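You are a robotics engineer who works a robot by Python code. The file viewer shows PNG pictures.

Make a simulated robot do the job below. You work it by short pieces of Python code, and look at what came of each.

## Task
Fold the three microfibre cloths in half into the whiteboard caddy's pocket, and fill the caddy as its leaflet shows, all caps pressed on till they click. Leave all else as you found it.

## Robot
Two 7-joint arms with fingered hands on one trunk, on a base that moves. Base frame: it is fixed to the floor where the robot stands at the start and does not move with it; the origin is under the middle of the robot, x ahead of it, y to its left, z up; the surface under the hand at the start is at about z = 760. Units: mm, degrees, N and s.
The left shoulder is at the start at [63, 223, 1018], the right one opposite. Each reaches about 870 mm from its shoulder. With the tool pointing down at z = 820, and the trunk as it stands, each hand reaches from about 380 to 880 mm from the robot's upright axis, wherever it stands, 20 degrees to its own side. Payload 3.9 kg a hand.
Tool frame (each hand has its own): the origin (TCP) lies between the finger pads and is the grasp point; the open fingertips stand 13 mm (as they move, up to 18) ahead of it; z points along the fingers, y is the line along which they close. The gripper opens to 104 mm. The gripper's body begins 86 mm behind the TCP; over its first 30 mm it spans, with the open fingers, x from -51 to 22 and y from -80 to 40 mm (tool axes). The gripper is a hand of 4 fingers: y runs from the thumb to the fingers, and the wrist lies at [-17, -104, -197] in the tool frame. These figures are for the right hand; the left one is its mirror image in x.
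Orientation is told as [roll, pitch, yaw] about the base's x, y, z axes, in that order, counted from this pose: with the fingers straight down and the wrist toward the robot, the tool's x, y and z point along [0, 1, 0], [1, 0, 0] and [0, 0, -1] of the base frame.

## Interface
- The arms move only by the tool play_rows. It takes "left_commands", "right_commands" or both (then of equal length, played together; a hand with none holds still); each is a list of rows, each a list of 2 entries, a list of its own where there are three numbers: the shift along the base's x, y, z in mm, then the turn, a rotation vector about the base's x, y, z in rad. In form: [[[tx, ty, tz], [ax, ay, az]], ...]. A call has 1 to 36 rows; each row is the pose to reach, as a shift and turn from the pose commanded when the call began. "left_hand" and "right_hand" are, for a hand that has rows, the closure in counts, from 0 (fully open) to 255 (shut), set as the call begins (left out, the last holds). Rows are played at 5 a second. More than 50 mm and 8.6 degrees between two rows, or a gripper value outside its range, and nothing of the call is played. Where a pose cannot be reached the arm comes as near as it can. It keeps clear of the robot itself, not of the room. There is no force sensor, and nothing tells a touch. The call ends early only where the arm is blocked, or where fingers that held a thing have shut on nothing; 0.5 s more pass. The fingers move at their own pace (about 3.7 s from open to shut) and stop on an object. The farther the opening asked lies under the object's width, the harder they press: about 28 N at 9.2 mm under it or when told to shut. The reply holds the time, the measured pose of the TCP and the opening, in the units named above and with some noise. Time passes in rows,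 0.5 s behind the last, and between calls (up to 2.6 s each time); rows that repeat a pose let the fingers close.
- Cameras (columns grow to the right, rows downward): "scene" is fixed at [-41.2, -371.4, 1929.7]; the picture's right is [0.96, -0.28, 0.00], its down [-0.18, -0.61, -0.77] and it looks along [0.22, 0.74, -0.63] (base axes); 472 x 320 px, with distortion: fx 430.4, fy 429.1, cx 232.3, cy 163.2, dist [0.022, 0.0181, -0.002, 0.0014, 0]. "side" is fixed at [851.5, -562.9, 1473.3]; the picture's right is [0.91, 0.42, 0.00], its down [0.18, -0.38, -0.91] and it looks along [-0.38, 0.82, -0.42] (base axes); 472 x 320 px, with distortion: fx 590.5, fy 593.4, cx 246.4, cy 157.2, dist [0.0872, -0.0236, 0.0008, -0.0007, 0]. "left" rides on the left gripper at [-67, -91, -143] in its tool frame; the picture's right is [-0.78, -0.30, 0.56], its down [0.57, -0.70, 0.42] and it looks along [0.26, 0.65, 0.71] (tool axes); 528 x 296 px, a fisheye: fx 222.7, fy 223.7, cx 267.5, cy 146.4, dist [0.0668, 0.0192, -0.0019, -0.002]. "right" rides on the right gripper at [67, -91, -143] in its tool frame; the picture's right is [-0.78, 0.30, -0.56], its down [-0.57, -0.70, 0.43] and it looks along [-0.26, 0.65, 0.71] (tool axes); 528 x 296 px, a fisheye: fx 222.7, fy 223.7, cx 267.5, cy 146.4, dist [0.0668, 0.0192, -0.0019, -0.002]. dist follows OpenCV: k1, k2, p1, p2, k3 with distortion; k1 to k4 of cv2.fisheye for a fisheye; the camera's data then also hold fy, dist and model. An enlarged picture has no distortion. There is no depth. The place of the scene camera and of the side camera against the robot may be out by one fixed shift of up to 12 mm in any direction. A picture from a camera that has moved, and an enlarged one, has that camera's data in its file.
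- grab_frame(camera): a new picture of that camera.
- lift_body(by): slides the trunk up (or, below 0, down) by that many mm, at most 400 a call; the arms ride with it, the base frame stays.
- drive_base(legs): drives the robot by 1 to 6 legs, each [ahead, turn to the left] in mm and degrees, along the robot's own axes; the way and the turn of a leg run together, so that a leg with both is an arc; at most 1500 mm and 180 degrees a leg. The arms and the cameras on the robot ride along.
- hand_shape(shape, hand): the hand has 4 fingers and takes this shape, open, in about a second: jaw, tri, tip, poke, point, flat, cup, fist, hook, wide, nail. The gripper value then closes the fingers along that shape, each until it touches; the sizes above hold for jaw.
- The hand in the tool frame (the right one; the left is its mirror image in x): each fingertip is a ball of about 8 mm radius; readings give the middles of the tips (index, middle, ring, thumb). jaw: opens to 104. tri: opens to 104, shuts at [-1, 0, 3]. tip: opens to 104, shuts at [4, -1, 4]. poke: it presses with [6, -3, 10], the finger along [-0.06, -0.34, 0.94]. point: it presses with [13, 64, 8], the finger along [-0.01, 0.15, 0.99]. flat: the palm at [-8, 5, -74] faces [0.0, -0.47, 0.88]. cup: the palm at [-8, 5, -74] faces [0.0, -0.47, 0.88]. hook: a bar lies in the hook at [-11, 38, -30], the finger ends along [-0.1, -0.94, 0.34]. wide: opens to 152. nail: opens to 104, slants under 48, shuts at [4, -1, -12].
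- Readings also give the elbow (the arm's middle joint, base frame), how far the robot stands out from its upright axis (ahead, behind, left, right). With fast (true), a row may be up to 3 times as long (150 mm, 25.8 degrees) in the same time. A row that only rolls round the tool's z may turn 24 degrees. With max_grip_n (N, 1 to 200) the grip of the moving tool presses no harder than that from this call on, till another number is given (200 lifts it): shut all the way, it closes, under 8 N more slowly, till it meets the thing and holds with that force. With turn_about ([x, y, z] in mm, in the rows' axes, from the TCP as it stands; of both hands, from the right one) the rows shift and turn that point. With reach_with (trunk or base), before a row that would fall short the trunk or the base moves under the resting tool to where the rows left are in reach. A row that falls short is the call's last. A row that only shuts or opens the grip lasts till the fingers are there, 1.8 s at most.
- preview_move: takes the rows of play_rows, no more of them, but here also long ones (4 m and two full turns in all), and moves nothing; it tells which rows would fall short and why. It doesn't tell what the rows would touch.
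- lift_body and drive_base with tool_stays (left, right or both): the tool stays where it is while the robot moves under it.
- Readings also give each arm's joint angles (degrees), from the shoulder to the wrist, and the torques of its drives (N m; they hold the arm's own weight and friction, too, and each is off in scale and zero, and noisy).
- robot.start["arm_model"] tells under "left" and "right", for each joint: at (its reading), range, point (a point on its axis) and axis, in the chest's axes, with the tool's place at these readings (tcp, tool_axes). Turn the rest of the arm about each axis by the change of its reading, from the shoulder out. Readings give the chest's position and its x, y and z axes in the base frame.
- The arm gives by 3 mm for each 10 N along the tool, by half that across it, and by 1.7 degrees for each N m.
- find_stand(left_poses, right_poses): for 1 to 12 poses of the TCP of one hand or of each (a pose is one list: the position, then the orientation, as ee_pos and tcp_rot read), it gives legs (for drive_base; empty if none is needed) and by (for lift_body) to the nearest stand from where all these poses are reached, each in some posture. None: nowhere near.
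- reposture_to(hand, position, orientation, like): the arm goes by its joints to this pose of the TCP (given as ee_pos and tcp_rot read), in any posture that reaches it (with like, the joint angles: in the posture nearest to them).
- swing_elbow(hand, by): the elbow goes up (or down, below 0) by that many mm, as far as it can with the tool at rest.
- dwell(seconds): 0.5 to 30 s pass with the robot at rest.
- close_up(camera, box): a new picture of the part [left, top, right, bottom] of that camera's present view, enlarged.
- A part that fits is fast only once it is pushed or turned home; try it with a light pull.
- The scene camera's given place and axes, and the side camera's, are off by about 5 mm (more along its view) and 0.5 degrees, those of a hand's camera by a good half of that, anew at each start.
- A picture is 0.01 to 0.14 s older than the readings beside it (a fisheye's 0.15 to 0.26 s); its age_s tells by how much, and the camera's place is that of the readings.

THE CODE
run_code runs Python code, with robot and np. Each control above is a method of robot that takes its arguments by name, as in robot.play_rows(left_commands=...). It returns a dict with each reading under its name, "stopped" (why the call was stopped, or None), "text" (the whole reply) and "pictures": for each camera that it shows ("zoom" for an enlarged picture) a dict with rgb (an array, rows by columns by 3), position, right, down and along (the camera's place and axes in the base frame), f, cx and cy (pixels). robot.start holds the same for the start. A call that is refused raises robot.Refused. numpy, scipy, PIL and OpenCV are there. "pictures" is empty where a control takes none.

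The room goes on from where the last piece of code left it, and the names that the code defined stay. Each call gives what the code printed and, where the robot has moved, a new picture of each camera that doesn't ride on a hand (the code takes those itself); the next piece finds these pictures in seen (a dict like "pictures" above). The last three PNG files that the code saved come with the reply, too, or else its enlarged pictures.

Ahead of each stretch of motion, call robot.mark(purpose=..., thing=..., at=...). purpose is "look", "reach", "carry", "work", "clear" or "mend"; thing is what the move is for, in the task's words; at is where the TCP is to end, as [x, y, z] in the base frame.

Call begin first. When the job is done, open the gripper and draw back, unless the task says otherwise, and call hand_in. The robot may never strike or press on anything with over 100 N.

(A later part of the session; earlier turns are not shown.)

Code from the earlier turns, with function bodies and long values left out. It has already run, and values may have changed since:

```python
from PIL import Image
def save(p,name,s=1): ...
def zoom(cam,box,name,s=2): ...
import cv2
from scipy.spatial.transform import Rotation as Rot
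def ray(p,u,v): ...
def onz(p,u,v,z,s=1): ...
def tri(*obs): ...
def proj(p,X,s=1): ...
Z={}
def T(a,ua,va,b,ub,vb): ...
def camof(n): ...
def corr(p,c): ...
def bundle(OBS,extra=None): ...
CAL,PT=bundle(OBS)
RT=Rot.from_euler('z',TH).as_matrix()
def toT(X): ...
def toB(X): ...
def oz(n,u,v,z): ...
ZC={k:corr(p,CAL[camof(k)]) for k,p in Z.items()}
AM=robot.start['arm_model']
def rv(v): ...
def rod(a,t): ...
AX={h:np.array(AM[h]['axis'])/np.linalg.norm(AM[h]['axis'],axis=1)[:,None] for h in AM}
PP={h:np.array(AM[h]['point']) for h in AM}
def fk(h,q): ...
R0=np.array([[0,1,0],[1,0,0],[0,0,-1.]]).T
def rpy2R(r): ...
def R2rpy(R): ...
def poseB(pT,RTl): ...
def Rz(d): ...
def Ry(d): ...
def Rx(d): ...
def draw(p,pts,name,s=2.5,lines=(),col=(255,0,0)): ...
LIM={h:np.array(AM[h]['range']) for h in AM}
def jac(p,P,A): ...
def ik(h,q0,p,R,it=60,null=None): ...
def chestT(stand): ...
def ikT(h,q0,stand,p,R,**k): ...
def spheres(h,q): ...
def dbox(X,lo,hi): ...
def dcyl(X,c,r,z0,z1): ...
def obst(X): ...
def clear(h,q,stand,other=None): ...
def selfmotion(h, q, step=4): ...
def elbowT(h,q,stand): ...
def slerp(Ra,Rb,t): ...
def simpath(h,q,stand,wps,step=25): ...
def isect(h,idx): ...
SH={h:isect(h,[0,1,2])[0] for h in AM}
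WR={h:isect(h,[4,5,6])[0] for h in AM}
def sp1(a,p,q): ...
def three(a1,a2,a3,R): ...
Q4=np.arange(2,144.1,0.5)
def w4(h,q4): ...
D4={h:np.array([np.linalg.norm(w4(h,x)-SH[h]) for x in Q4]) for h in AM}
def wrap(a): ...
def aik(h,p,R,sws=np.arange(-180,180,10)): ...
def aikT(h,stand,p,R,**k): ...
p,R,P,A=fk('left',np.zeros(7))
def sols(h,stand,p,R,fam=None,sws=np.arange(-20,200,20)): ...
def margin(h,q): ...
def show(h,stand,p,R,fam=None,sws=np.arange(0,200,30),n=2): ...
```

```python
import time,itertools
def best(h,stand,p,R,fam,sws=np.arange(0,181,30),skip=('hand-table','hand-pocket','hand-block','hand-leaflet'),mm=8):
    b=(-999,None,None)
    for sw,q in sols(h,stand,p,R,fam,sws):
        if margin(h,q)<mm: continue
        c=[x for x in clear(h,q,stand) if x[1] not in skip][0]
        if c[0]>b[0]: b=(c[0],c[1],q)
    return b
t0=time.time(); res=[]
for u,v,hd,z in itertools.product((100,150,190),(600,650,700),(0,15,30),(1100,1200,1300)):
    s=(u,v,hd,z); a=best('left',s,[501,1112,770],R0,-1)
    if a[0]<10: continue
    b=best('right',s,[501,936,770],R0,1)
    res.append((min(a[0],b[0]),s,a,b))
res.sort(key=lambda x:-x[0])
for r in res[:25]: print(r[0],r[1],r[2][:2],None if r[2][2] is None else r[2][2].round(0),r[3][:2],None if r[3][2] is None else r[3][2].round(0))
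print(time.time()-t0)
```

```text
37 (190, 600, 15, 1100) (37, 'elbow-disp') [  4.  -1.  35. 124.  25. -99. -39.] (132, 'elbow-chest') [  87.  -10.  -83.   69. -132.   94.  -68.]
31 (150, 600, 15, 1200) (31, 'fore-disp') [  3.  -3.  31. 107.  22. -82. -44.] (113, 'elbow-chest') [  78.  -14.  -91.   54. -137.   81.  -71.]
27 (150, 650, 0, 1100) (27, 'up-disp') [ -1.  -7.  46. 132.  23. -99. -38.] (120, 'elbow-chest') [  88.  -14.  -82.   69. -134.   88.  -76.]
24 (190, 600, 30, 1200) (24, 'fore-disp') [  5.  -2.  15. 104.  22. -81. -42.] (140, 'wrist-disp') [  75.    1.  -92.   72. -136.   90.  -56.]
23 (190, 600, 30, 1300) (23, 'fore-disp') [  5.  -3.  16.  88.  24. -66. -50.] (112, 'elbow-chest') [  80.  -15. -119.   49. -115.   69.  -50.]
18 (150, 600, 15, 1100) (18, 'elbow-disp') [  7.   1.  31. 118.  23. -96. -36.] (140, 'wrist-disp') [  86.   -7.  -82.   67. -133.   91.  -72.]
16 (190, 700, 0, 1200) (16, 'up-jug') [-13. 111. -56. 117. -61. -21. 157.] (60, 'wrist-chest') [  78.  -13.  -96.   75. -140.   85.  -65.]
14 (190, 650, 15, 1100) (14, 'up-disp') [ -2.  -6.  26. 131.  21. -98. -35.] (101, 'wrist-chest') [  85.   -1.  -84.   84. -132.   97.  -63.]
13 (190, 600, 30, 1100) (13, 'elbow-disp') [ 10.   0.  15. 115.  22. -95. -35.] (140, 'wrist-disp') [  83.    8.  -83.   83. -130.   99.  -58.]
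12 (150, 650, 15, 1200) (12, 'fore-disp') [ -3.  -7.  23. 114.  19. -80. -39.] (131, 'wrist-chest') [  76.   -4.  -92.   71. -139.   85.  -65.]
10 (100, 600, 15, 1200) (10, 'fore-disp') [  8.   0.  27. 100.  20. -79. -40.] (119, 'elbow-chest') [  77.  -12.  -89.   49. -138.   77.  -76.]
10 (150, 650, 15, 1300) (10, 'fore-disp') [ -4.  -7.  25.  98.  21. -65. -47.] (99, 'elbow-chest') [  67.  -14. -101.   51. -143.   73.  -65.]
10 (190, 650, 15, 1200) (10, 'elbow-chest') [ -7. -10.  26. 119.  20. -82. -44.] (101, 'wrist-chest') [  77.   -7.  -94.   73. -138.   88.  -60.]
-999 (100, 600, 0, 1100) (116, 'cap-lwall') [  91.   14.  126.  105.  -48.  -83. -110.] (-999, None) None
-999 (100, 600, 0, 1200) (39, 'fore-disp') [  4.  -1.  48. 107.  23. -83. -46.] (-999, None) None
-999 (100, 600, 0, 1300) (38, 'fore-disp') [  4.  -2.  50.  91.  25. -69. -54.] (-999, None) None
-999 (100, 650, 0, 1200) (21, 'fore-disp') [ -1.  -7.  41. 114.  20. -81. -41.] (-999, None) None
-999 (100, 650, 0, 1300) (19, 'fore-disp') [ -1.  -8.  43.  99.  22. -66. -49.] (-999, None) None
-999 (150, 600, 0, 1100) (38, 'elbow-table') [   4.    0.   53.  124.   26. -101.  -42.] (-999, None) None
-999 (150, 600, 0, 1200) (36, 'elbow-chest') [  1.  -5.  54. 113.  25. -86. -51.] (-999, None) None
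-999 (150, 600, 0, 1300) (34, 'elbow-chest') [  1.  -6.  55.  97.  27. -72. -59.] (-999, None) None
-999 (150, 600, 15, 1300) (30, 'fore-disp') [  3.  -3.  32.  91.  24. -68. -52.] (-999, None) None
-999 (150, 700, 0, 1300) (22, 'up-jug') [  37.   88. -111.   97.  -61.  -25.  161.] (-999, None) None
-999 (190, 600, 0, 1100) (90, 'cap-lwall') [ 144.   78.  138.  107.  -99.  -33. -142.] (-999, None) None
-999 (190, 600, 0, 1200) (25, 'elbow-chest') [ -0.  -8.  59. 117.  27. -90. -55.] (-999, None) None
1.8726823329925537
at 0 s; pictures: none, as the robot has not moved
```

```python
RLc=Rx(-2)@Rz(-10)@R0; RRc=Rx(2)@Rz(10)@R0
print((RLc@np.array([-67,-91,-143])),(RRc@np.array([67,-91,-143])))
poses=[('left',[495,838,770],RLc),('right',[495,678,770],RRc),('left',[762,807,770],RLc),('right',[762,647,770],RRc),('right',[501,944,770],RRc),('left',[415,548,780],RLc),('right',[415,388,780],RRc),('left',[520,548,900],RLc),('right',[520,388,900],RRc)]
res=[]
for u,v,hd,z in itertools.product((40,80,120,160),(600,640,680),(-10,0,10),(1100,1150,1200,1250)):
    s=(u,v,hd,z); L=[]
    for h,p,R in poses:
        L.append(best(h,s,p,R,-1 if h=='left' else 1,mm=6))
        if L[-1][0]<-100: break
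    res.append((min(l[0] for l in L),s,L))
res.sort(key=lambda x:-x[0])
for r in res[:12]: print(r[0],r[1],[l[:2] for l in r[2]])
for l in res[0][2]: print(l[2])
```

```text
[-101.3  -45.2  144.7] [-101.3   45.2  144.7]
22 (80, 680, 0, 1250) [(22, 'up-jug'), (129, 'wrist-chest'), (41, 'up-jug'), (105, 'hand-wall'), (107, 'elbow-chest'), (42, 'up-jug'), (151, 'cam-chest'), (43, 'up-jug'), (208, 'cam-chest')]
19 (40, 600, 10, 1150) [(19, 'elbow-chest'), (166, 'wrist-chest'), (80, 'up-jug'), (105, 'hand-wall'), (129, 'elbow-chest'), (80, 'wrist-chest'), (106, 'cam-chest'), (85, 'up-jug'), (205, 'cam-chest')]
19 (80, 680, 0, 1200) [(19, 'up-jug'), (125, 'wrist-chest'), (42, 'up-jug'), (105, 'hand-wall'), (127, 'elbow-chest'), (43, 'up-jug'), (131, 'cam-chest'), (43, 'up-jug'), (208, 'cam-chest')]
18 (40, 640, 10, 1200) [(18, 'elbow-chest'), (159, 'wrist-chest'), (40, 'up-jug'), (105, 'hand-wall'), (137, 'elbow-chest'), (43, 'up-jug'), (134, 'cam-chest'), (45, 'up-jug'), (218, 'cam-chest')]
16 (40, 600, 10, 1200) [(16, 'elbow-chest'), (166, 'wrist-chest'), (79, 'up-jug'), (105, 'hand-wall'), (108, 'elbow-chest'), (80, 'wrist-chest'), (112, 'cam-chest'), (85, 'up-jug'), (205, 'cam-chest')]
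16 (40, 640, 10, 1150) [(16, 'fore-chest'), (159, 'wrist-chest'), (41, 'up-jug'), (105, 'hand-wall'), (149, 'wrist-disp'), (44, 'up-jug'), (129, 'cam-chest'), (46, 'up-jug'), (218, 'cam-chest')]
16 (80, 640, 10, 1200) [(16, 'fore-chest'), (119, 'wrist-chest'), (50, 'up-jug'), (105, 'hand-wall'), (136, 'elbow-chest'), (33, 'wrist-chest'), (107, 'cam-chest'), (55, 'up-jug'), (182, 'cam-chest')]
15 (40, 640, 0, 1100) [(15, 'fore-chest'), (165, 'wrist-chest'), (62, 'up-jug'), (105, 'hand-wall'), (129, 'elbow-chest'), (65, 'up-jug'), (132, 'cam-chest'), (65, 'up-jug'), (230, 'cam-chest')]
14 (40, 640, 0, 1150) [(14, 'elbow-chest'), (165, 'wrist-chest'), (61, 'up-jug'), (105, 'hand-wall'), (115, 'elbow-chest'), (64, 'up-jug'), (132, 'cam-chest'), (65, 'up-jug'), (230, 'cam-chest')]
14 (80, 640, 10, 1250) [(14, 'elbow-chest'), (124, 'wrist-chest'), (50, 'up-jug'), (105, 'hand-wall'), (117, 'elbow-chest'), (38, 'wrist-chest'), (130, 'cam-chest'), (53, 'up-jug'), (182, 'cam-chest')]
14 (80, 680, 0, 1150) [(14, 'up-jug'), (125, 'wrist-chest'), (42, 'up-jug'), (105, 'hand-wall'), (140, 'elbow-chest'), (43, 'up-jug'), (126, 'cam-chest'), (43, 'up-jug'), (208, 'cam-chest')]
13 (80, 600, 10, 1200) [(13, 'elbow-chest'), (126, 'wrist-chest'), (88, 'up-jug'), (105, 'hand-wall'), (111, 'elbow-chest'), (40, 'wrist-chest'), (80, 'cam-chest'), (92, 'up-jug'), (167, 'cam-chest')]
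[  61.3   64.9 -122.8  117.5  -14.7  -47.2  123.1]
[  86.2   25.3 -119.1  105.3 -153.4   57.1  -55.5]
[  76.7   33.7 -128.2   65.4   23.7  -14.4  113.7]
[  50.    19.3  -50.6   45.5 -142.9   39.4 -151.4]
[  72.4  -14.1  -95.3   52.1 -144.    60.9  -86.1]
[  88.9    1.6 -128.1  107.2   28.3  -69.2  147.8]
[ -29.9   73.5  -14.1  120.1 -147.    27.  -145.8]
[  96.9   20.3 -114.2  112.8   38.3  -64.2  127.2]
[ -11.6   83.9  -10.5  119.1 -120.8   38.7 -152.8]
at 0 s; pictures: none, as the robot has not moved
```

```python
LAST=dict(robot.start); CMD={}; LOG=[]
def meas(h,r=None):
    r=r or LAST; return toT(r[h+'_ee_pos']),RT.T@rpy2R(r[h+'_tcp_rot'])
def sync(hs=('left','right')):
    for h in hs: CMD[h]=meas(h)
sync()
def curstand():
    c=toT(LAST['chest position']); a=np.array(LAST['chest axes'])[0]
    return (c[0],c[1],np.degrees(np.arctan2(a[1],a[0]))-22,c[2])
def Q(h): return np.array(LAST[h+'_joint angles'])
def ang(Ra,Rb): return np.degrees(Rot.from_matrix(Rb@Ra.T).magnitude())
def rep(r=None,hs=('left','right')):
    global LAST
    if r is not None: LAST=r; LOG.append({k:v for k,v in r.items() if k!='pictures'})
    r=LAST; s=curstand(); print('t',r['time_s'],'stopped:',r['stopped'],'stand',np.array(s))
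    extra=[l for l in r['text'].split('\n') if not l.startswith(('time_s','left_','right_','trunk travel','robot x','stands out','chest '))]
    if extra: print('  NOTE',extra)
    for h in hs:
        p,R=meas(h); o='left' if h=='right' else 'right'
        print(' ',h,p,'rpy',R2rpy(R),'err',p-CMD[h][0],'%.1f'%ang(R,CMD[h][1]),'w',r[h+'_width'],'q',Q(h).round(0),'el',toT(r[h+'_elbow']).round(0),clear(h,Q(h),s,Q(o))[:2])
def plan(paths,v=40,w=7,blend=40,ramp=2.0,hold=0,vend=None,start=None):
    # paths: hand -> list of (p,R[,vmax]) in the table frame, equal length. Returns hand -> list of poses, one per row
    hs=list(paths); n=len(paths[hs[0]]); start=start or CMD
    W={h:[(np.array(start[h][0],float),start[h][1])]+[(np.array(a[0],float),a[1]) for a in paths[h]] for h in hs}
    vm=[min([a[2] for a in (paths[h][i] for h in hs) if len(a)>2]+[v]) for i in range(n)]
    Ls=[max(max(np.linalg.norm(W[h][i+1][0]-W[h][i][0]),ang(W[h][i][1],W[h][i+1][1])*v/w) for h in hs)+1e-6 for i in range(n)]
    cum=np.r_[0,np.cumsum(Ls)]
    def lin(h,s):
        i=min(np.searchsorted(cum,s,'right')-1,n-1); t=(s-cum[i])/Ls[i]
        return W[h][i][0]+t*(W[h][i+1][0]-W[h][i][0]),slerp(W[h][i][1],W[h][i+1][1],t)
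    bl=blend if np.ndim(blend) else [blend]*(n-1)
    def at(h,s):
        for i in range(1,n):
            b=min(bl[i-1],Ls[i-1]*.5,Ls[i]*.5)
            if b>0 and abs(s-cum[i])<b:
                t=(s-cum[i]+b)/(2*b); A=lin(h,cum[i]-b);B=W[h][i];C=lin(h,cum[i]+b)
                return (1-t)**2*A[0]+2*t*(1-t)*B[0]+t*t*C[0],slerp(slerp(A[1],B[1],t),slerp(B[1],C[1],t),t)
        return lin(h,s)
    ss=np.linspace(0,cum[-1],1500); ds=ss[1]; V=np.array([vm[min(np.searchsorted(cum,s,'right')-1,n-1)] for s in ss],float)
    a=v/ramp; V[0]=min(V[0],.15*V[0]+.5); V[-1]=min(V[-1],vend or .15*V[-1]+.5)
    for i in range(1,len(V)): V[i]=min(V[i],np.sqrt(V[i-1]**2+2*a*ds))
    for i in range(len(V)-2,-1,-1): V[i]=min(V[i],np.sqrt(V[i+1]**2+2*a*ds))
    tt=np.r_[0,np.cumsum(ds/(.5*(V[1:]+V[:-1])))]; N=int(np.ceil(tt[-1]))
    sr=np.interp(np.arange(1,N+1)*tt[-1]/N,tt,ss)
    return {h:[at(h,s) for s in sr]+[at(h,sr[-1])]*hold for h in hs}
def rows(h,P,start=None):
    p0,R0_=start or CMD[h]
    return [[list(map(float,toB(p-p0))),list(map(float,toB(Rot.from_matrix(R@R0_.T).as_rotvec())))] for p,R in P]
def check(P,skip=(),q0=None,stand=None):
    s=stand or curstand(); q=dict(q0 or {h:Q(h) for h in('left','right')}); worst={h:{} for h in P}; mg={h:999 for h in P}; er={h:0 for h in P}
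    for i in range(len(next(iter(P.values())))):
        for h in P:
            q[h],e=ikT(h,q[h],s,*P[h][i],it=20); er[h]=max(er[h],e); mg[h]=min(mg[h],margin(h,q[h]))
        for h in P:
            for d,nm in clear(h,q[h],s,q['left' if h=='right' else 'right']):
                if nm not in skip and d<worst[h].get(nm,(999,))[0]: worst[h][nm]=(d,i)
    for h in P: print('  sim',h,'rows',len(P[h]),'err %.1f margin %.0f'%(er[h],mg[h]),'q',q[h].round(0),'el',elbowT(h,q[h],s).round(0),sorted([(d,nm,i) for nm,(d,i) in worst[h].items()])[:4])
    return q
def preview(P):
    n=len(next(iter(P.values()))); k=int(np.ceil(n/36)); idx=list(range(n-1,-1,-k))[::-1]
    r=robot.preview_move(**{h+'_commands':rows(h,[P[h][i] for i in idx]) for h in P}); t='; '.join(l for l in r['text'].split('\n') if 'fingertips' not in l); print('  preview:',t); return t.startswith('every row is in reach')
def play(P,lh=None,rh=None,quiet=False,**kw):
    n=len(next(iter(P.values())))
    for a in range(0,n,36):
        Pa={h:P[h][a:a+36] for h in P}; k={h+'_commands':rows(h,Pa[h]) for h in P}
        if lh is not None: k['left_hand']=int(round(lh))
        if rh is not None: k['right_hand']=int(round(rh))
        r=robot.play_rows(**k,**kw)
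        for h in P: CMD[h]=Pa[h][-1]
        global LAST
        if quiet and not r['stopped']: LAST=r; LOG.append({k:v for k,v in r.items() if k!='pictures'})
        else: rep(r,tuple(P))
        if r['stopped']: sync(tuple(P)); raise RuntimeError('stopped: '+str(r['stopped']))
    return r
def mark(purpose,thing,pT): robot.mark(purpose=purpose,thing=thing,at=[float(x) for x in toB(pT)])
def relT(stand_from,stand_to,p,R):
    Ra,ca=chestT(stand_from);Rb,cb=chestT(stand_to); return Rb@Ra.T@(np.array(p,float)-ca)+cb,Rb@Ra.T@R
for S1 in[(80,580,10,1230),(70,560,15,1230),(70,560,15,1150)]:
    s0=(0,0,-22,S1[3]); q={}
    for h in('left','right'): q[h]=ikT(h,Q(h),s0,*CMD[h])[0]
    tl=relT(S1,s0,[495,838,930],RLc); tr=relT(S1,s0,[495,678,930],RRc)
    print(S1,q); q=check(plan({'left':[tl],'right':[tr]}),q0=q,stand=s0)
    stt={'left':(np.array([495,838,930.]),RLc),'right':(np.array([495,678,930.]),RRc)}
    for nm,(a,b) in {'teal':([495,838,770],[495,678,770]),'up':([495,838,930],[495,678,930]),'over':([525,548,930],[525,388,930]),'lay':([415,548,780],[415,388,780]),'up2':([415,548,900],[415,388,900]),'pur':([762,807,770],[762,647,770])}.items():
        print(nm); q=check(plan({'left':[(a,RLc)],'right':[(b,RRc)]},start=stt),q0=q,stand=S1,skip=('hand-table',)); stt={'left':(np.array(a),RLc),'right':(np.array(b),RRc)}
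```

```text
), (126, 'fore-chest', 4)]
  sim right rows 6 err 0.0 margin 8 q [  64.   32.  -93.  104. -156.   73.  -75.] el [ 473.  344. 1133.] [(33, 'cam-ocam', 0), (52, 'hand-pocket', 5), (54, 'hand-block', 5), (130, 'wrist-chest', 0)]
up
  sim left rows 6 err 0.0 margin 5 q [ -3.  45. -21. 139.  28. -75.  27.] el [  88. 1010. 1019.] [(-97, 'elbow-jug', 5), (-62, 'elbow-disp', 0), (33, 'cam-ocam', 0), (126, 'fore-chest', 0)]
  sim right rows 6 err 0.0 margin 9 q [  77.   42.  -81.  120. -138.   84.  -81.] el [ 489.  319. 1218.] [(33, 'cam-ocam', 0), (64, 'hand-block', 0), (65, 'hand-pocket', 0), (130, 'wrist-chest', 0)]
over
  sim left rows 9 err 0.0 margin 5 q [ 26.  10. -61. 116.   0. -92.  53.] el [253. 853. 977.] [(-92, 'elbow-jug', 0), (-73, 'elbow-disp', 3), (33, 'cam-ocam', 0), (67, 'elbow-chest', 8)]
  sim right rows 9 err 0.0 margin 4 q [  69.  109.  -92.  138. -133.   39. -110.] el [ 273.  108. 1320.] [(33, 'cam-ocam', 0), (121, 'wrist-chest', 3), (162, 'cam-chest', 7), (187, 'hand-block', 7)]
lay
  sim left rows 7 err 0.0 margin 24 q [ 10.  21. -78. 112. -20. -74.  66.] el [154. 895. 955.] [(-8, 'elbow-disp', 6), (21, 'fore-chest', 4), (33, 'cam-ocam', 0), (36, 'elbow-jug', 6)]
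  sim right rows 7 err 0.1 margin 0 q [ -42.   57.   -7.  134. -164.   42. -139.] el [  90.  122. 1112.] [(33, 'cam-ocam', 0), (52, 'hand-pocket', 6), (86, 'cam-chest', 5), (110, 'hand-block', 5)]
up2
  sim left rows 5 err 0.0 margin 17 q [ 13.  16. -74. 127. -15. -94.  58.] el [179. 875. 954.] [(-9, 'fore-chest', 3), (-7, 'elbow-disp', 0), (33, 'cam-ocam', 0), (37, 'elbow-jug', 0)]
  sim right rows 5 err 60.9 margin 2 q [ -44.   68.   10.  140. -142.   48. -138.] el [ 118.   96. 1160.] [(33, 'cam-ocam', 0), (65, 'cam-chest', 1), (66, 'hand-pocket', 0), (118, 'hand-block', 0)]
pur
  sim left rows 13 err 0.1 margin 17 q [ 44.  22. -49.  57.  38. -41.  20.] el [ 326.  907. 1049.] [(-45, 'elbow-disp', 5), (0, 'fore-chest', 0), (5, 'hand-leaflet', 12), (31, 'elbow-jug', 4)]
  sim right rows 13 err 48.1 margin 0 q [  41.   16.  -31.   55. -164.   51. -147.] el [ 413.  376. 1037.] [(33, 'cam-ocam', 2), (77, 'hand-block', 7), (100, 'cam-chest', 0), (105, 'hand-wall', 12)]
(70, 560, 15, 1230) {'left': array([-32.6,  44.4,  31. , 132.8,  55. , -71.3,   4.7]), 'right': array([  78.5,   34.1,  -79.6,   98.5, -134.3,   77.5,  -93. ])}
  sim left rows 10 err 0.0 margin 4 q [  5.  44. -24. 133.  32. -74.  24.] el [ 269.  339. 1018.] [(33, 'cam-ocam', 9), (156, 'fore-chest', 9), (188, 'elbow-pocket', 9), (204, 'elbow-table', 9)]
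  sim right rows 10 err 0.1 margin 25 q [  76.   45.  -81.  119. -137.   84.  -80.] el [ 199. -448. 1219.] [(33, 'cam-ocam', 9), (144, 'wrist-chest', 9), (213, 'elbow-chest', 0), (228, 'hand-table', 0)]
teal
  sim left rows 6 err 0.0 margin 12 q [ -1.  38. -34. 113.  20. -52.  19.] el [ 55. 956. 990.] [(-86, 'elbow-jug', 0), (-68, 'elbow-disp', 5), (33, 'cam-ocam', 0), (140, 'fore-chest', 4)]
  sim right rows 6 err 0.0 margin 8 q [  63.   34.  -92.  103. -156.   74.  -74.] el [ 482.  348. 1135.] [(33, 'cam-ocam', 0), (52, 'hand-pocket', 5), (54, 'hand-block', 5), (144, 'wrist-chest', 0)]
up
  sim left rows 6 err 0.0 margin 11 q [  5.  44. -24. 133.  32. -74.  24.] el [  81.  993. 1018.] [(-88, 'elbow-jug', 5), (-65, 'elbow-disp', 0), (33, 'cam-ocam', 0), (140, 'fore-chest', 0)]
  sim right rows 6 err 0.0 margin 10 q [  76.   45.  -81.  119. -137.   84.  -80.] el [ 499.  322. 1220.] [(33, 'cam-ocam', 0), (64, 'hand-block', 0), (65, 'hand-pocket', 0), (144, 'wrist-chest', 0)]
over
  sim left rows 9 err 0.0 margin 11 q [ 29.   9. -61. 113.   4. -89.  50.] el [233. 843. 984.] [(-82, 'elbow-jug', 0), (-61, 'elbow-disp', 2), (33, 'cam-ocam', 0), (69, 'elbow-chest', 8)]
  sim right rows 9 err 0.0 margin 3 q [  67.  112.  -91.  140. -135.   40. -105.] el [ 288.  103. 1326.] [(33, 'cam-ocam', 0), (122, 'wrist-chest', 4), (166, 'cam-chest', 8), (187, 'hand-block', 7)]
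lay
  sim left rows 7 err 0.0 margin 27 q [ 12.  20. -78. 111. -16. -72.  63.] el [129. 881. 956.] [(6, 'elbow-disp', 6), (27, 'fore-chest', 5), (33, 'cam-ocam', 0), (39, 'elbow-jug', 6)]
  sim right rows 7 err 0.1 margin 0 q [ -49.   39.    0.  134. -162.   43. -155.] el [  45.  156. 1079.] [(33, 'cam-ocam', 0), (52, 'hand-pocket', 6), (85, 'cam-chest', 5), (110, 'hand-block', 5)]
up2
  sim left rows 5 err 0.0 margin 18 q [ 16.  16. -73. 126. -10. -91.  55.] el [156. 866. 958.] [(3, 'fore-chest', 3), (6, 'elbow-disp', 0), (33, 'cam-ocam', 0), (39, 'elbow-jug', 0)]
  sim right rows 5 err 63.6 margin 3 q [ -48.   41.   18.  141. -136.   56. -166.] el [  57.  143. 1088.] [(33, 'cam-ocam', 0), (64, 'cam-chest', 1), (66, 'hand-pocket', 0), (118, 'hand-block', 0)]
pur
  sim left rows 13 err 0.1 margin 18 q [ 53.  12. -51.  40.  47. -37.   9.] el [ 328.  859. 1074.] [(-29, 'elbow-disp', 6), (5, 'hand-leaflet', 12), (13, 'fore-chest', 0), (33, 'cam-ocam', 2)]
  sim right rows 13 err 54.5 margin 0 q [  40.   19.  -29.   56. -164.   52. -145.] el [ 421.  368. 1037.] [(33, 'cam-ocam', 2), (77, 'hand-block', 7), (97, 'cam-chest', 0), (105, 'hand-wall', 12)]
(70, 560, 15, 1150) {'left': array([-29.6,  50.2,  41.6, 135.6,  64.7, -81. ,   8.9]), 'right': array([  84.2,   37.8,  -73.8,  101.4, -126.4,   82.8,  -96.8])}
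  sim left rows 10 err 0.0 margin 0 q [-41. 139.  25. 135.  47. -19.  82.] el [ 327.  320. 1326.] [(33, 'cam-ocam', 9), (189, 'cap-chest', 6), (194, 'fore-chest', 8), (215, 'hand-block', 0)]
  sim right rows 10 err 0.1 margin 22 q [  82.   49.  -73.  122. -126.   89.  -84.] el [ 193. -455. 1178.] [(33, 'cam-ocam', 9), (144, 'wrist-chest', 9), (228, 'hand-table', 0), (380, 'hand-wall', 0)]
teal
  sim left rows 6 err 64.9 margin 1 q [-61. 146.  21. 121. -23. -14. 143.] el [ 186. 1015. 1290.] [(-76, 'elbow-jug', 0), (33, 'cam-ocam', 0), (88, 'fore-disp', 5), (191, 'cam-chest', 5)]
  sim right rows 6 err 0.0 margin 17 q [  70.   40.  -87.  113. -147.   80.  -77.] el [ 493.  333. 1097.] [(33, 'cam-ocam', 0), (52, 'hand-pocket', 5), (54, 'hand-block', 5), (144, 'wrist-chest', 0)]
up
  sim left rows 6 err 53.6 margin 0 q [-34. 147.  14. 133.  29. -10. 103.] el [ 151.  984. 1354.] [(-46, 'elbow-jug', 5), (33, 'cam-ocam', 2), (91, 'fore-disp', 0), (141, 'cap-disp', 4)]
  sim right rows 6 err 0.0 margin 18 q [  82.   49.  -73.  122. -126.   89.  -84.] el [ 498.  313. 1178.] [(33, 'cam-ocam', 2), (64, 'hand-block', 0), (65, 'hand-pocket', 0), (144, 'wrist-chest', 0)]
over
  sim left rows 9 err 178.8 margin 0 q [-55. 147.  59. 144.  46. -35. 101.] el [ 191.  994. 1318.] [(-44, 'elbow-jug', 0), (33, 'cam-ocam', 0), (109, 'fore-chest', 8), (154, 'cap-disp', 0)]
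  sim right rows 9 err 0.1 margin 2 q [   8.  141.  -22.  140. -104.   21. -108.] el [ 252.  183. 1372.] [(33, 'cam-ocam', 0), (122, 'wrist-chest', 4), (166, 'cam-chest', 8), (187, 'hand-block', 7)]
lay
  sim left rows 7 err 247.2 margin 0 q [-55. 147.  31. 144.  -5. -22. 134.] el [ 188. 1004. 1308.] [(-34, 'elbow-jug', 6), (91, 'cam-chest', 6), (107, 'fore-chest', 0), (112, 'cap-chest', 2)]
  sim right rows 7 err 28.0 margin 1 q [ -47.   84.    6.  143. -155.   45. -113.] el [ 194.   71. 1140.] [(42, 'hand-pocket', 6), (80, 'cam-chest', 6), (92, 'hand-block', 5), (182, 'cam-ocam', 0)]
up2
  sim left rows 5 err 239.6 margin 0 q [-55. 147.  48. 144.  30. -25. 111.] el [ 190.  997. 1314.] [(-33, 'elbow-jug', 0), (93, 'cam-chest', 0), (113, 'cap-chest', 3), (120, 'fore-disp', 0)]
  sim right rows 5 err 79.8 margin 1 q [ -59.   76.   39.  143. -118.   50. -141.] el [ 150.   71. 1151.] [(55, 'hand-pocket', 0), (86, 'cam-chest', 0), (95, 'hand-block', 0), (219, 'cam-ocam', 4)]
pur
  sim left rows 13 err 273.5 margin 0 q [-55. 147.  33. 115.  35.  -9.  93.] el [ 188. 1003. 1308.] [(-33, 'elbow-jug', 11), (112, 'cap-chest', 1), (151, 'cam-ocam', 3), (162, 'fore-disp', 6)]
  sim right rows 13 err 276.0 margin 1 q [ -61.  140.   47.  107. -112.   23. -103.] el [ 387.  208. 1292.] [(108, 'hand-block', 4), (110, 'wrist-chest', 2), (116, 'cam-chest', 0), (124, 'hand-pocket', 4)]
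at 0 s; pictures: none, as the robot has not moved
```

```python
def scan(h,stand,p,R,fam,skip=('hand-table','hand-pocket','hand-block','hand-leaflet','hand-wall')):
    ss=sols(h,stand,p,R,fam,np.arange(0,181,30))
    if not ss: return None
    ss.sort(key=lambda a:-margin(h,a[1])); qs=selfmotion(h,ss[0][1],8)
    ok=[q for q in qs if margin(h,q)>5 and [c for c in clear(h,q,stand) if 'chest' in c[1]][0][0]>10]
    if not ok: return None
    env=[[c for c in clear(h,q,stand) if 'chest' not in c[1] and c[1] not in skip][0][0] for q in ok]
    i=int(np.argmax([margin(h,q) for q in ok]))
    return 'n%d m%d env%d/%d/%d'%(len(ok),margin(h,ok[i]),min(env),env[i],max(env))
P={'teal':([495,838,770],[495,678,770]),'tealup':([495,838,920],[495,678,920]),'pur':([762,807,770],[762,647,770]),'over':([525,548,920],[525,388,920]),'lay':([415,548,780],[415,388,780]),'layup':([415,548,860],[415,388,860])}
for s in[(0,430,0,1100),(0,430,10,1100),(0,430,10,1200),(50,430,10,1100),(50,430,10,1200),(90,430,10,1100),(90,430,10,1200),(90,430,10,1280),(90,430,20,1200),(120,450,10,1150),(120,450,10,1300),(0,480,0,1150),(0,480,-10,1150),(60,480,0,1200),(100,480,0,1250)]:
    print(s)
    for k,(a,b) in P.items(): print('   ',k,scan('left',s,a,RLc,-1),'|',scan('right',s,b,RRc,1))
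```

```text
(0, 430, 0, 1100)
    teal n61 m28 env-41/126/149 | n21 m24 env276/276/276
    tealup n21 m21 env-43/-38/114 | n27 m32 env173/288/288
    pur n50 m46 env121/127/175 | None
    over n34 m13 env26/107/130 | n29 m32 env91/551/551
    lay n3 m6 env139/191/191 | n34 m16 env507/513/513
    layup None | n39 m13 env119/514/514
(0, 430, 10, 1100)
    teal n57 m33 env-49/84/149 | n21 m36 env276/276/276
    tealup n37 m25 env-53/1/130 | n26 m45 env152/288/288
    pur None | None
    over n34 m21 env29/77/171 | n30 m23 env69/551/551
    lay n28 m12 env-16/189/189 | n30 m9 env513/513/513
    layup n3 m7 env153/203/203 | n1 m5 env514/514/514
(0, 430, 10, 1200)
    teal n74 m45 env-34/104/149 | n17 m28 env276/276/276
    tealup n43 m29 env-52/70/185 | n23 m40 env288/288/288
    pur None | None
    over n30 m28 env52/142/192 | n28 m25 env174/551/551
    lay n26 m25 env18/191/191 | n13 m10 env426/429/513
    layup n28 m14 env17/188/188 | n28 m10 env514/514/514
(50, 430, 10, 1100)
    teal n41 m25 env-50/137/149 | n23 m35 env276/276/276
    tealup n25 m18 env-51/-33/102 | n29 m44 env145/288/288
    pur n52 m55 env97/115/175 | n21 m12 env162/162/162
    over n33 m11 env26/97/163 | n29 m14 env73/551/551
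    lay None | None
    layup None | None
(50, 430, 10, 1200)
    teal n66 m42 env-39/-16/149 | n17 m27 env276/276/276
    tealup n45 m21 env-51/114/173 | n26 m39 env288/288/288
    pur n221 m25 env175/175/175 | None
    over n30 m21 env37/175/197 | n30 m16 env159/551/551
    lay n24 m17 env9/127/202 | n10 m10 env373/386/437
    layup n3 m6 env78/125/125 | n5 m5 env485/514/514
(90, 430, 10, 1100)
    teal n42 m19 env-46/144/149 | n23 m34 env276/276/276
    tealup n8 m15 env192/192/192 | n27 m43 env155/288/288
    pur n57 m70 env70/73/175 | n20 m33 env147/162/162
    over n2 m5 env64/69/69 | n27 m7 env124/551/551
    lay None | None
    layup None | None
(90, 430, 10, 1200)
    teal n65 m40 env-38/-11/149 | n16 m26 env276/276/276
    tealup n49 m26 env-31/-8/6 | n30 m37 env288/288/288
    pur n52 m57 env118/160/175 | n2 m7 env162/162/162
    over n25 m13 env30/168/204 | n31 m9 env157/551/551
    lay n20 m11 env4/54/207 | n12 m11 env330/356/498
    layup None | None
(90, 430, 10, 1280)
    teal n66 m53 env-19/-8/149 | n11 m19 env276/276/276
    tealup n56 m24 env-45/-21/192 | n20 m32 env288/288/288
    pur n221 m20 env174/174/174 | None
    over n27 m20 env65/193/226 | n26 m15 env551/551/551
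    lay n28 m27 env47/251/251 | n2 m6 env347/347/357
    layup n20 m11 env32/68/207 | n12 m11 env330/356/508
(90, 430, 20, 1200)
    teal n47 m38 env-42/-27/149 | n18 m33 env276/276/276
    tealup n38 m21 env-55/113/172 | n26 m43 env288/288/288
    pur n221 m27 env175/175/175 | n18 m39 env162/162/162
    over n31 m21 env36/175/226 | n3 m6 env551/551/551
    lay n21 m16 env7/83/204 | None
    layup n1 m5 env77/77/77 | None
(120, 450, 10, 1150)
    teal n48 m24 env-58/-23/149 | n19 m31 env276/276/276
    tealup n3 m5 env-54/-54/125 | n26 m41 env171/288/288
    pur n87 m65 env65/65/175 | n18 m37 env162/162/162
    over n2 m6 env103/107/107 | n3 m6 env551/551/551
    lay None | None
    layup None | None
(120, 450, 10, 1300)
    teal n42 m51 env-27/-14/149 | n9 m18 env276/276/276
    tealup n48 m24 env-58/-23/192 | n19 m31 env288/288/288
    pur n52 m46 env173/175/175 | None
    over n25 m18 env61/141/234 | n22 m10 env320/320/551
    lay n27 m30 env48/212/235 | None
    layup n15 m12 env33/33/221 | None
(0, 480, 0, 1150)
    teal n49 m31 env-81/-39/149 | n20 m30 env276/276/276
    tealup n26 m16 env-92/-79/139 | n27 m39 env174/288/288
    pur n51 m47 env108/134/175 | None
    over n31 m18 env27/91/175 | n29 m29 env137/551/551
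    lay n26 m15 env-29/108/192 | n28 m14 env513/513/513
    layup n3 m6 env78/123/123 | n34 m9 env514/514/514
(0, 480, -10, 1150)
    teal n60 m34 env-69/-13/149 | n15 m17 env276/276/276
    tealup n18 m11 env-76/82/134 | n31 m27 env288/288/288
    pur n55 m63 env84/135/175 | None
    over n21 m13 env30/116/151 | n28 m38 env157/551/551
    lay n10 m9 env-28/108/108 | n30 m18 env513/513/513
    layup None | n36 m18 env514/514/514
(60, 480, 0, 1200)
    teal n45 m34 env-72/-9/149 | n15 m25 env276/276/276
    tealup n32 m21 env-68/-16/-15 | n32 m36 env288/288/288
    pur n91 m65 env86/130/175 | None
    over n30 m15 env29/166/205 | n31 m18 env170/551/551
    lay n22 m14 env-21/40/216 | n2 m5 env415/423/423
    layup None | None
(100, 480, 0, 1250)
    teal n45 m38 env-56/-3/149 | n11 m19 env276/276/276
    tealup n24 m19 env-46/-6/1 | n22 m31 env288/288/288
    pur n85 m68 env96/157/175 | None
    over n20 m11 env30/117/226 | n31 m14 env551/551/551
    lay n26 m21 env4/149/231 | None
    layup None | n9 m7 env368/505/505
at 0 s; pictures: none, as the robot has not moved
```

```python
P={'teal':([495,838,770],[495,678,770]),'tealup':([495,838,920],[495,678,920]),'over':([525,548,920],[525,388,920]),'lay':([415,548,780],[415,388,780]),'layup':([415,548,860],[415,388,860])}
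for s in[(-60,360,20,1130),(-60,390,15,1130),(-80,400,12,1130),(-60,400,12,1180),(-80,400,12,1080),(-100,430,8,1100)]:
    print(s)
    for k,(a,b) in P.items(): print('   ',k,scan('left',s,a,RLc,-1),'|',scan('right',s,b,RRc,1))
    print('    pink',scan('left',s,[501,925,770],R0,-1),scan('left',s,[501,925,800],Rz(20)@R0,-1))
    for d in(160,190):
        s2=(s[0]+d*np.cos(np.radians(s[2])),s[1]+d*np.sin(np.radians(s[2])),s[2],s[3]); print('    pur',np.array(s2),scan('left',s2,[762,807,770],RLc,-1),'|',scan('right',s2,[762,647,770],RRc,1))
```

```text
(-60, 360, 20, 1130)
    teal n56 m64 env43/54/149 | n18 m35 env276/276/276
    tealup n59 m54 env29/35/192 | n22 m44 env288/288/288
    over n32 m41 env107/111/232 | n28 m32 env112/551/551
    lay n30 m31 env58/242/292 | n24 m20 env513/513/513
    layup n33 m35 env58/111/290 | n29 m15 env130/514/514
    pink n53 m65 env36/42/137 n51 m67 env40/42/147
    pur [  90.4  414.7   20.  1130. ] n50 m48 env123/134/175 | n19 m46 env150/162/162
    pur [ 118.5  425.    20.  1130. ] n54 m64 env88/108/175 | n19 m47 env142/162/162
(-60, 390, 15, 1130)
    teal n64 m56 env6/48/149 | n18 m33 env276/276/276
    tealup n60 m46 env-6/13/192 | n23 m43 env188/288/288
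    over n33 m37 env82/94/206 | n29 m34 env116/551/551
    lay n30 m28 env34/239/265 | n25 m20 env513/513/513
    layup n31 m21 env33/233/258 | n29 m15 env145/514/514
    pink n58 m66 env8/12/137 n54 m59 env3/15/147
    pur [  94.5  431.4   15.  1130. ] n54 m63 env87/107/175 | n19 m41 env152/162/162
    pur [ 123.5  439.2   15.  1130. ] n52 m68 env67/69/175 | n19 m45 env140/162/162
(-80, 400, 12, 1130)
    teal n64 m57 env1/42/149 | n19 m30 env276/276/276
    tealup n60 m46 env-11/7/192 | n22 m39 env288/288/288
    over n33 m39 env82/85/206 | n27 m40 env137/551/551
    lay n30 m29 env32/208/258 | n25 m25 env513/513/513
    layup n30 m23 env31/203/252 | n29 m20 env161/514/514
    pink n59 m66 env3/8/137 n54 m59 env-3/9/147
    pur [  76.5  433.3   12.  1130. ] n54 m61 env91/121/175 | n19 m32 env162/162/162
    pur [ 105.8  439.5   12.  1130. ] n58 m70 env70/72/175 | n20 m39 env149/162/162
(-60, 400, 12, 1180)
    teal n96 m58 env-7/65/149 | n17 m26 env276/276/276
    tealup n59 m44 env-15/28/192 | n22 m38 env288/288/288
    over n33 m38 env87/102/209 | n27 m37 env169/551/551
    lay n30 m31 env44/209/282 | n21 m18 env513/513/513
    layup n30 m24 env36/253/253 | n27 m19 env514/514/514
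    pink n96 m68 env-30/21/137 n56 m61 env-1/29/147
    pur [  96.5  433.3   12.  1180. ] n54 m61 env103/141/175 | n18 m30 env162/162/162
    pur [ 125.8  439.5   12.  1180. ] n93 m70 env81/92/175 | n18 m36 env162/162/162
(-80, 400, 12, 1080)
    teal n62 m52 env-10/19/149 | n20 m34 env276/276/276
    tealup n60 m46 env-11/-3/192 | n24 m41 env174/288/288
    over n33 m38 env72/73/214 | n29 m40 env93/551/551
    lay n30 m26 env19/229/254 | n27 m21 env513/513/513
    layup n31 m18 env19/155/250 | n29 m19 env116/514/514
    pink n58 m61 env-8/-4/137 n55 m55 env-9/-5/147
    pur [  76.5  433.3   12.  1080. ] n55 m67 env73/85/175 | n20 m38 env133/162/162
    pur [ 105.8  439.5   12.  1080. ] n59 m64 env58/58/175 | n20 m43 env116/162/162
(-100, 430, 8, 1100)
    teal n101 m52 env-36/13/149 | n19 m31 env276/276/276
    tealup n59 m44 env-36/-19/192 | n24 m40 env194/288/288
    over n32 m40 env66/66/187 | n28 m46 env130/551/551
    lay n30 m29 env11/185/234 | n27 m27 env513/513/513
    layup n31 m21 env12/117/233 | n29 m24 env157/514/514
    pink n55 m60 env-28/-17/137 n54 m54 env-31/-26/147
    pur [  58.4  452.3    8.  1100. ] n55 m66 env71/87/175 | n21 m25 env156/162/162
    pur [  88.2  456.4    8.  1100. ] n60 m66 env58/58/175 | n20 m35 env141/162/162
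at 0 s; pictures: none, as the robot has not moved
```

```python
S1=(-65,360,20,1130)
mark('reach','teal microfibre cloth',[495,838,880])
r=robot.lift_body(by=113); LAST=r; sync(); rep(r)
s0=curstand(); Rc,c=chestT(s0)
P=plan({'left':[(c+Rc@np.array([520,275,-130]),Rc@Rz(-20)@RLc)]})
check(P); ok=preview(P)
if ok: play(P,lh=98); print(LAST['left_fingertips'])
```

```text
t 2.0 stopped: None stand [   0.8    0.3  -22.  1130.5]
  left [ 533.5  296.3 1070.4] rpy [ -0.1   0.1 -21.4] err [0. 0. 0.] 0.0 w 103.7 q [-20.  64.  56. 131.  81. -96.  16.] el [ 199.  450. 1032.] [(236, 'elbow-pocket'), (244, 'elbow-table')]
  right [ 498.9 -139.1 1037.8] rpy [ -0.3   0.  -22.2] err [0. 0. 0.] 0.0 w 103.7 q [  94.   41.  -64.   99. -114.   91. -104.] el [ 227. -411. 1208.] [(212, 'elbow-chest'), (272, 'cam-ocam')]
  sim left rows 8 err 0.1 margin 11 q [ 16.  84.  -4. 127.  87. -66.  14.] el [ 316.  419. 1114.] [(111, 'cam-ocam', 7), (234, 'elbow-pocket', 1), (244, 'elbow-table', 0), (262, 'fore-chest', 4)]
  preview: every row is in reach
t 4.2 stopped: None stand [   0.2    0.3  -22.  1130.5]
  NOTE ["left joints allow a turn about the tool's z of: [190.0, -80.0]"]
  left [ 585.4   60.  1002. ] rpy [ -1.9  -0.4 -51.9] err [-0.5 -0.5  1.5] 0.1 w 66.4 q [ 16.  82.  -3. 127.  85. -68.  14.] el [ 318.  416. 1104.] [(110, 'cam-ocam'), (255, 'elbow-pocket')]
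[[-9.9, 40.1, 3.4], [10.6, 40.3, 4.0], [33.1, 40.7, 0.0], [0.7, -39.9, 3.3]]
at 4 s; pictures: scene, side
```

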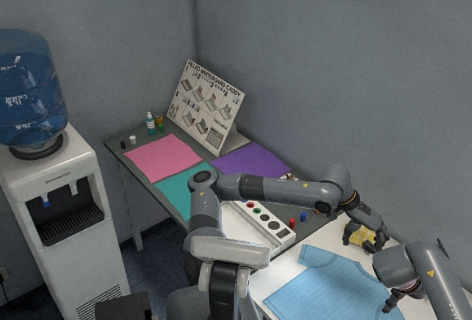

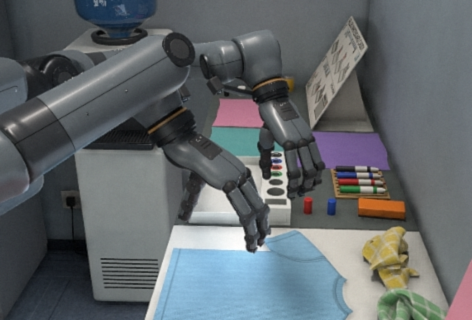

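```python
r=robot.drive_base(legs=[[0,-57.8],[-366,0]]); LAST=r; sync(); rep(r); print(r['robot x, y, heading'],r['stands out'])
```

```text
t 9.2 stopped: None stand [ -56.2  359.3  -81.1 1130.6]
  left [ 295.5 -111.9 1000.8] rpy [  -2.    -0.2 -111. ] err [0. 0. 0.] 0.0 w 66.4 q [ 16.  82.  -3. 127.  85. -68.  14.] el [ 464.  302. 1104.] [(110, 'cam-ocam'), (244, 'elbow-block')]
  right [  80.2 -139.8 1038. ] rpy [ -0.3   0.1 -81.3] err [0. 0. 0.] 0.0 w 103.7 q [  94.   41.  -64.   99. -114.   91. -105.] el [-294.  -44. 1209.] [(110, 'cam-ocam'), (212, 'elbow-chest')]
[-188.5, 314.9, -59.0] [600.0, 240.0, 580.0, 360.0]
at 9 s; pictures: scene, side
```

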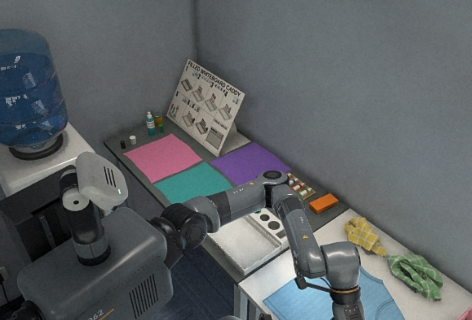

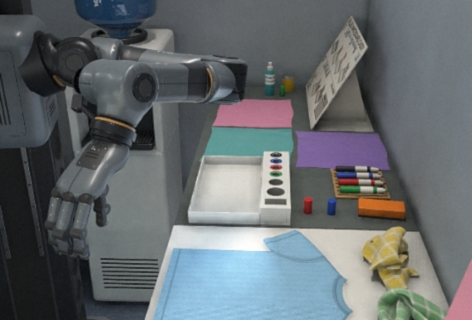

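```python
def cz(cam,box,name=None,s=2.5,key=None):
    r=robot.close_up(camera=cam,box=box); p=r['pictures']['zoom']; q=corr(p,CAL[cam]) if cam in('scene','side') else corr(p,np.zeros(6)); q['raw']=p
    if name: save(p,name,s)
    if key: Z[key]=p; ZC[key]=q
    return q
def ortho(p,u0,u1,v0,v1,z,k=2.0):
    # top view: up = toward the wall, left = +v
    U,V=np.meshgrid(np.arange(u1,u0,-1/k),np.arange(v1,v0,-1/k),indexing='ij')
    X=np.stack([U.ravel(),V.ravel(),np.full(U.size,z)],1)@RT.T; uv=proj(p,X).astype(np.float32)
    behind=((X-p['position'])@p['along'])<=0; uv[behind]=-100
    return cv2.remap(p['rgb'],uv[:,0].reshape(U.shape),uv[:,1].reshape(U.shape),cv2.INTER_CUBIC)
def grid(im,u0,u1,v0,v1,k,step=50):
    im=im.copy()
    for u in range(int(np.ceil(u0/step))*step,int(u1),step):
        y=int(round((u1-u)*k)); cv2.line(im,(0,y),(im.shape[1],y),(255,255,0),1); cv2.putText(im,str(u),(2,y-2),0,.45,(255,255,0),1)
    for v in range(int(np.ceil(v0/step))*step,int(v1),step):
        x=int(round((v1-v)*k)); cv2.line(im,(x,0),(x,im.shape[0]),(255,255,0),1); cv2.putText(im,str(v),(x+2,12),0,.45,(255,255,0),1)
    return im
def top(p,box,z,name,k=2.0,step=50):
    im=ortho(p,*box,z,k); g=grid(im,*box,k,step); Image.fromarray(cv2.addWeighted(im,.55,g,.45,0)).save(name); return im
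a=cz('scene',[115,120,300,235],None); top(a,(340,910,590,1180),759,'a.png',1.8)
b=cz('side',[190,90,400,185],None); top(b,(340,910,590,1180),759,'b.png',1.8)
cz('side',[180,140,305,230],'c.png',key='sd_pocket');
```

```text
at 9 s; pictures: a.png, b.png, c.png
```

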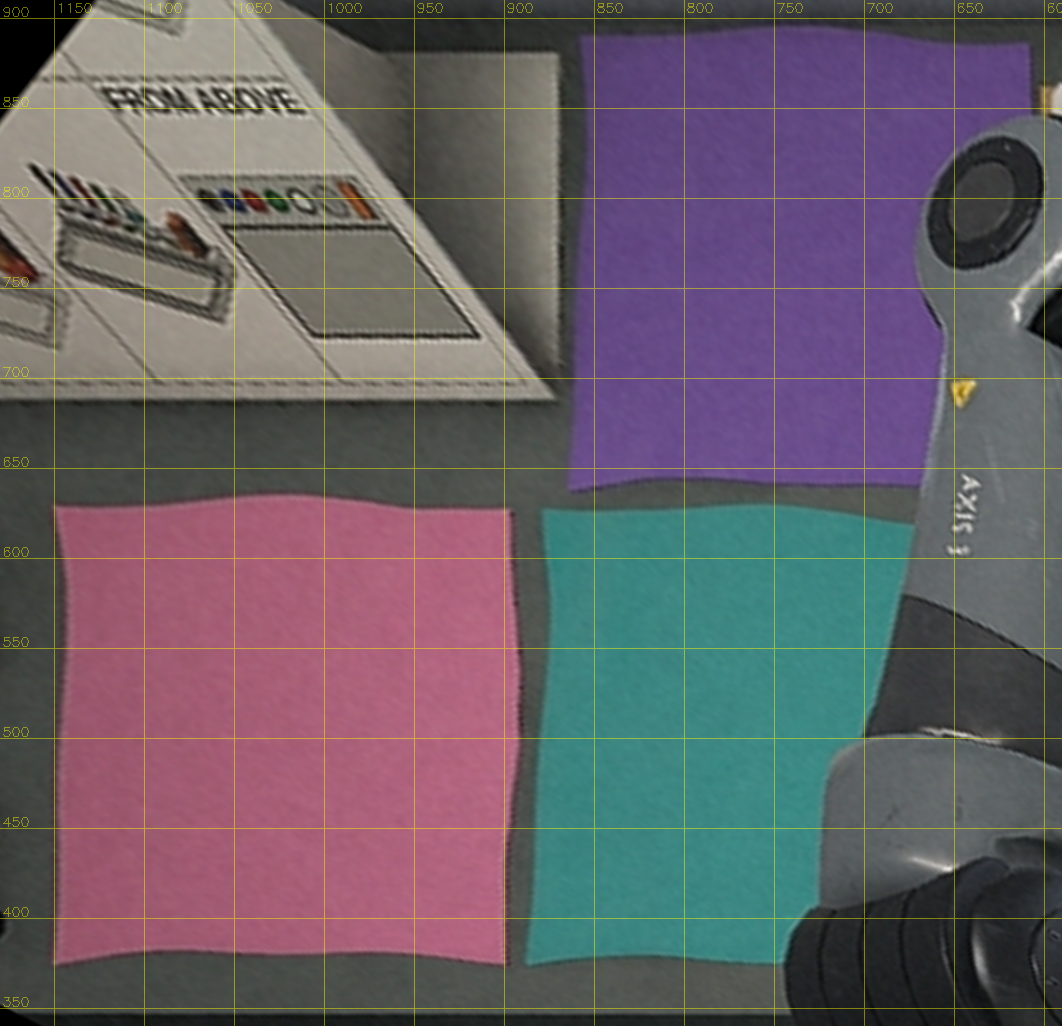

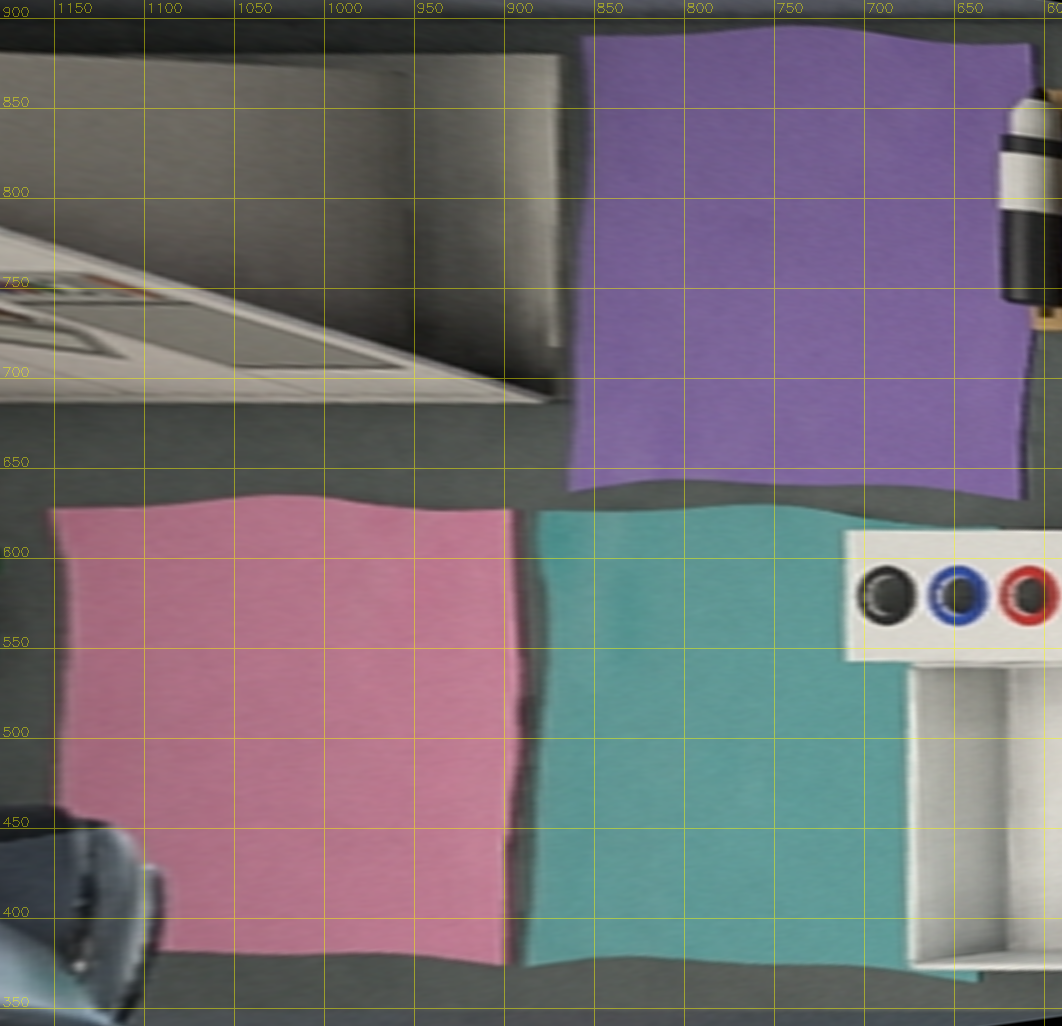

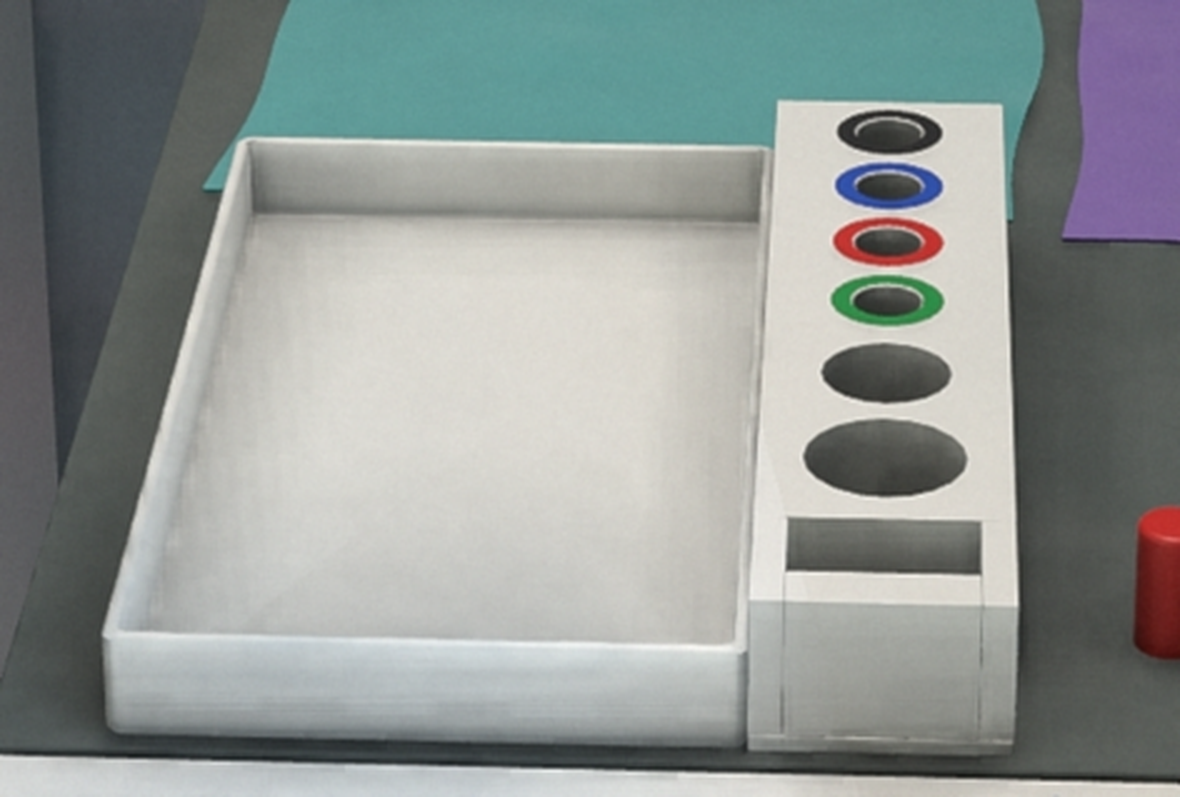

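```python
s0=curstand(); S1=(s0[0],s0[1],20,s0[3])
gL=np.array([502.5,838,0.]); gR=np.array([495,678,0.]); up=lambda p,z: np.array([p[0],p[1],z],float)
P=plan({'left':[relT(S1,s0,up(gL,915),RLc)],'right':[relT(S1,s0,up(gR,915),RRc)]})
q=check(P); print(clear('left',q['left'],S1)[:3],[clear('left',q['left'],(S1[0],S1[1],h,S1[3]))[0] for h in(-20,0,10)])
if preview(P):
    play(P,rh=98)
    r=robot.drive_base(legs=[[0,20-curstand()[2]]]); LAST=r; sync(); rep(r); print(LAST['left_fingertips'],LAST['right_fingertips'])
```

```text
sim left rows 7 err 0.1 margin 19 q [ 47.  56. -34.  88.  72. -65.   1.] el [ 405.  154. 1050.] [(33, 'cam-ocam', 6), (218, 'hand-table', 6), (229, 'elbow-pocket', 3), (231, 'elbow-block', 2)]
  sim right rows 7 err 0.0 margin 24 q [  88.   21.  -72.   66. -127.   78. -103.] el [-201.  -49. 1146.] [(33, 'cam-ocam', 6), (188, 'elbow-chest', 6), (295, 'hand-table', 6), (546, 'cam-pocket', 4)]
[(49, 'elbow-jug'), (52, 'elbow-disp'), (216, 'hand-table')] [(177, 'hand-wall'), (114, 'elbow-disp'), (76, 'elbow-disp')]
  preview: every row is in reach
t 11.2 stopped: None stand [ -56.6  361.   -81.1 1130.5]
  NOTE ["left joints allow a turn about the tool's z of: [60.0, -20.0]", "right joints allow a turn about the tool's z of: [50.0, -50.0]"]
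  left [ 305.7 -279.4  915.9] rpy [  -1.9   -0.5 -111.3] err [-0.4  1.7  0.9] 0.3 w 66.4 q [ 46.  55. -33.  88.  71. -65.   0.] el [ 403.  155. 1047.] [(33, 'cam-ocam'), (219, 'hand-table')]
  right [ 150.  -240.7  915.3] rpy [  1.8  -0.6 -91.2] err [-0.5  2.1  0.3] 0.3 w 65.9 q [  89.   21.  -73.   67. -126.   78. -102.] el [-200.  -47. 1149.] [(33, 'cam-ocam'), (188, 'elbow-chest')]
t 15.9 stopped: None stand [ -56.2  360.8   21.2 1130.5]
  left [492.1 851.2 916. ] rpy [-1.8 -0.5 -8.6] err [0. 0. 0.] 0.0 w 66.4 q [ 46.  56. -33.  88.  71. -65.   1.] el [  45.  854. 1047.] [(32, 'cam-ocam'), (46, 'elbow-jug')]
  right [487.6 690.3 915.2] rpy [ 1.8 -0.5 11. ] err [0. 0. 0.] 0.0 w 65.9 q [  89.   21.  -73.   67. -126.   78. -102.] el [ 373.  307. 1149.] [(32, 'cam-ocam'), (186, 'hand-block')]
[[-9.9, 40.1, 3.4], [10.6, 40.3, 4.0], [33.1, 40.7, 0.0], [0.7, -39.9, 3.3]] [[9.2, 39.0, 3.8], [-11.0, 40.1, 3.5], [-33.6, 40.7, -0.4], [0.4, -40.5, 2.8]]
at 16 s; pictures: scene, side
```

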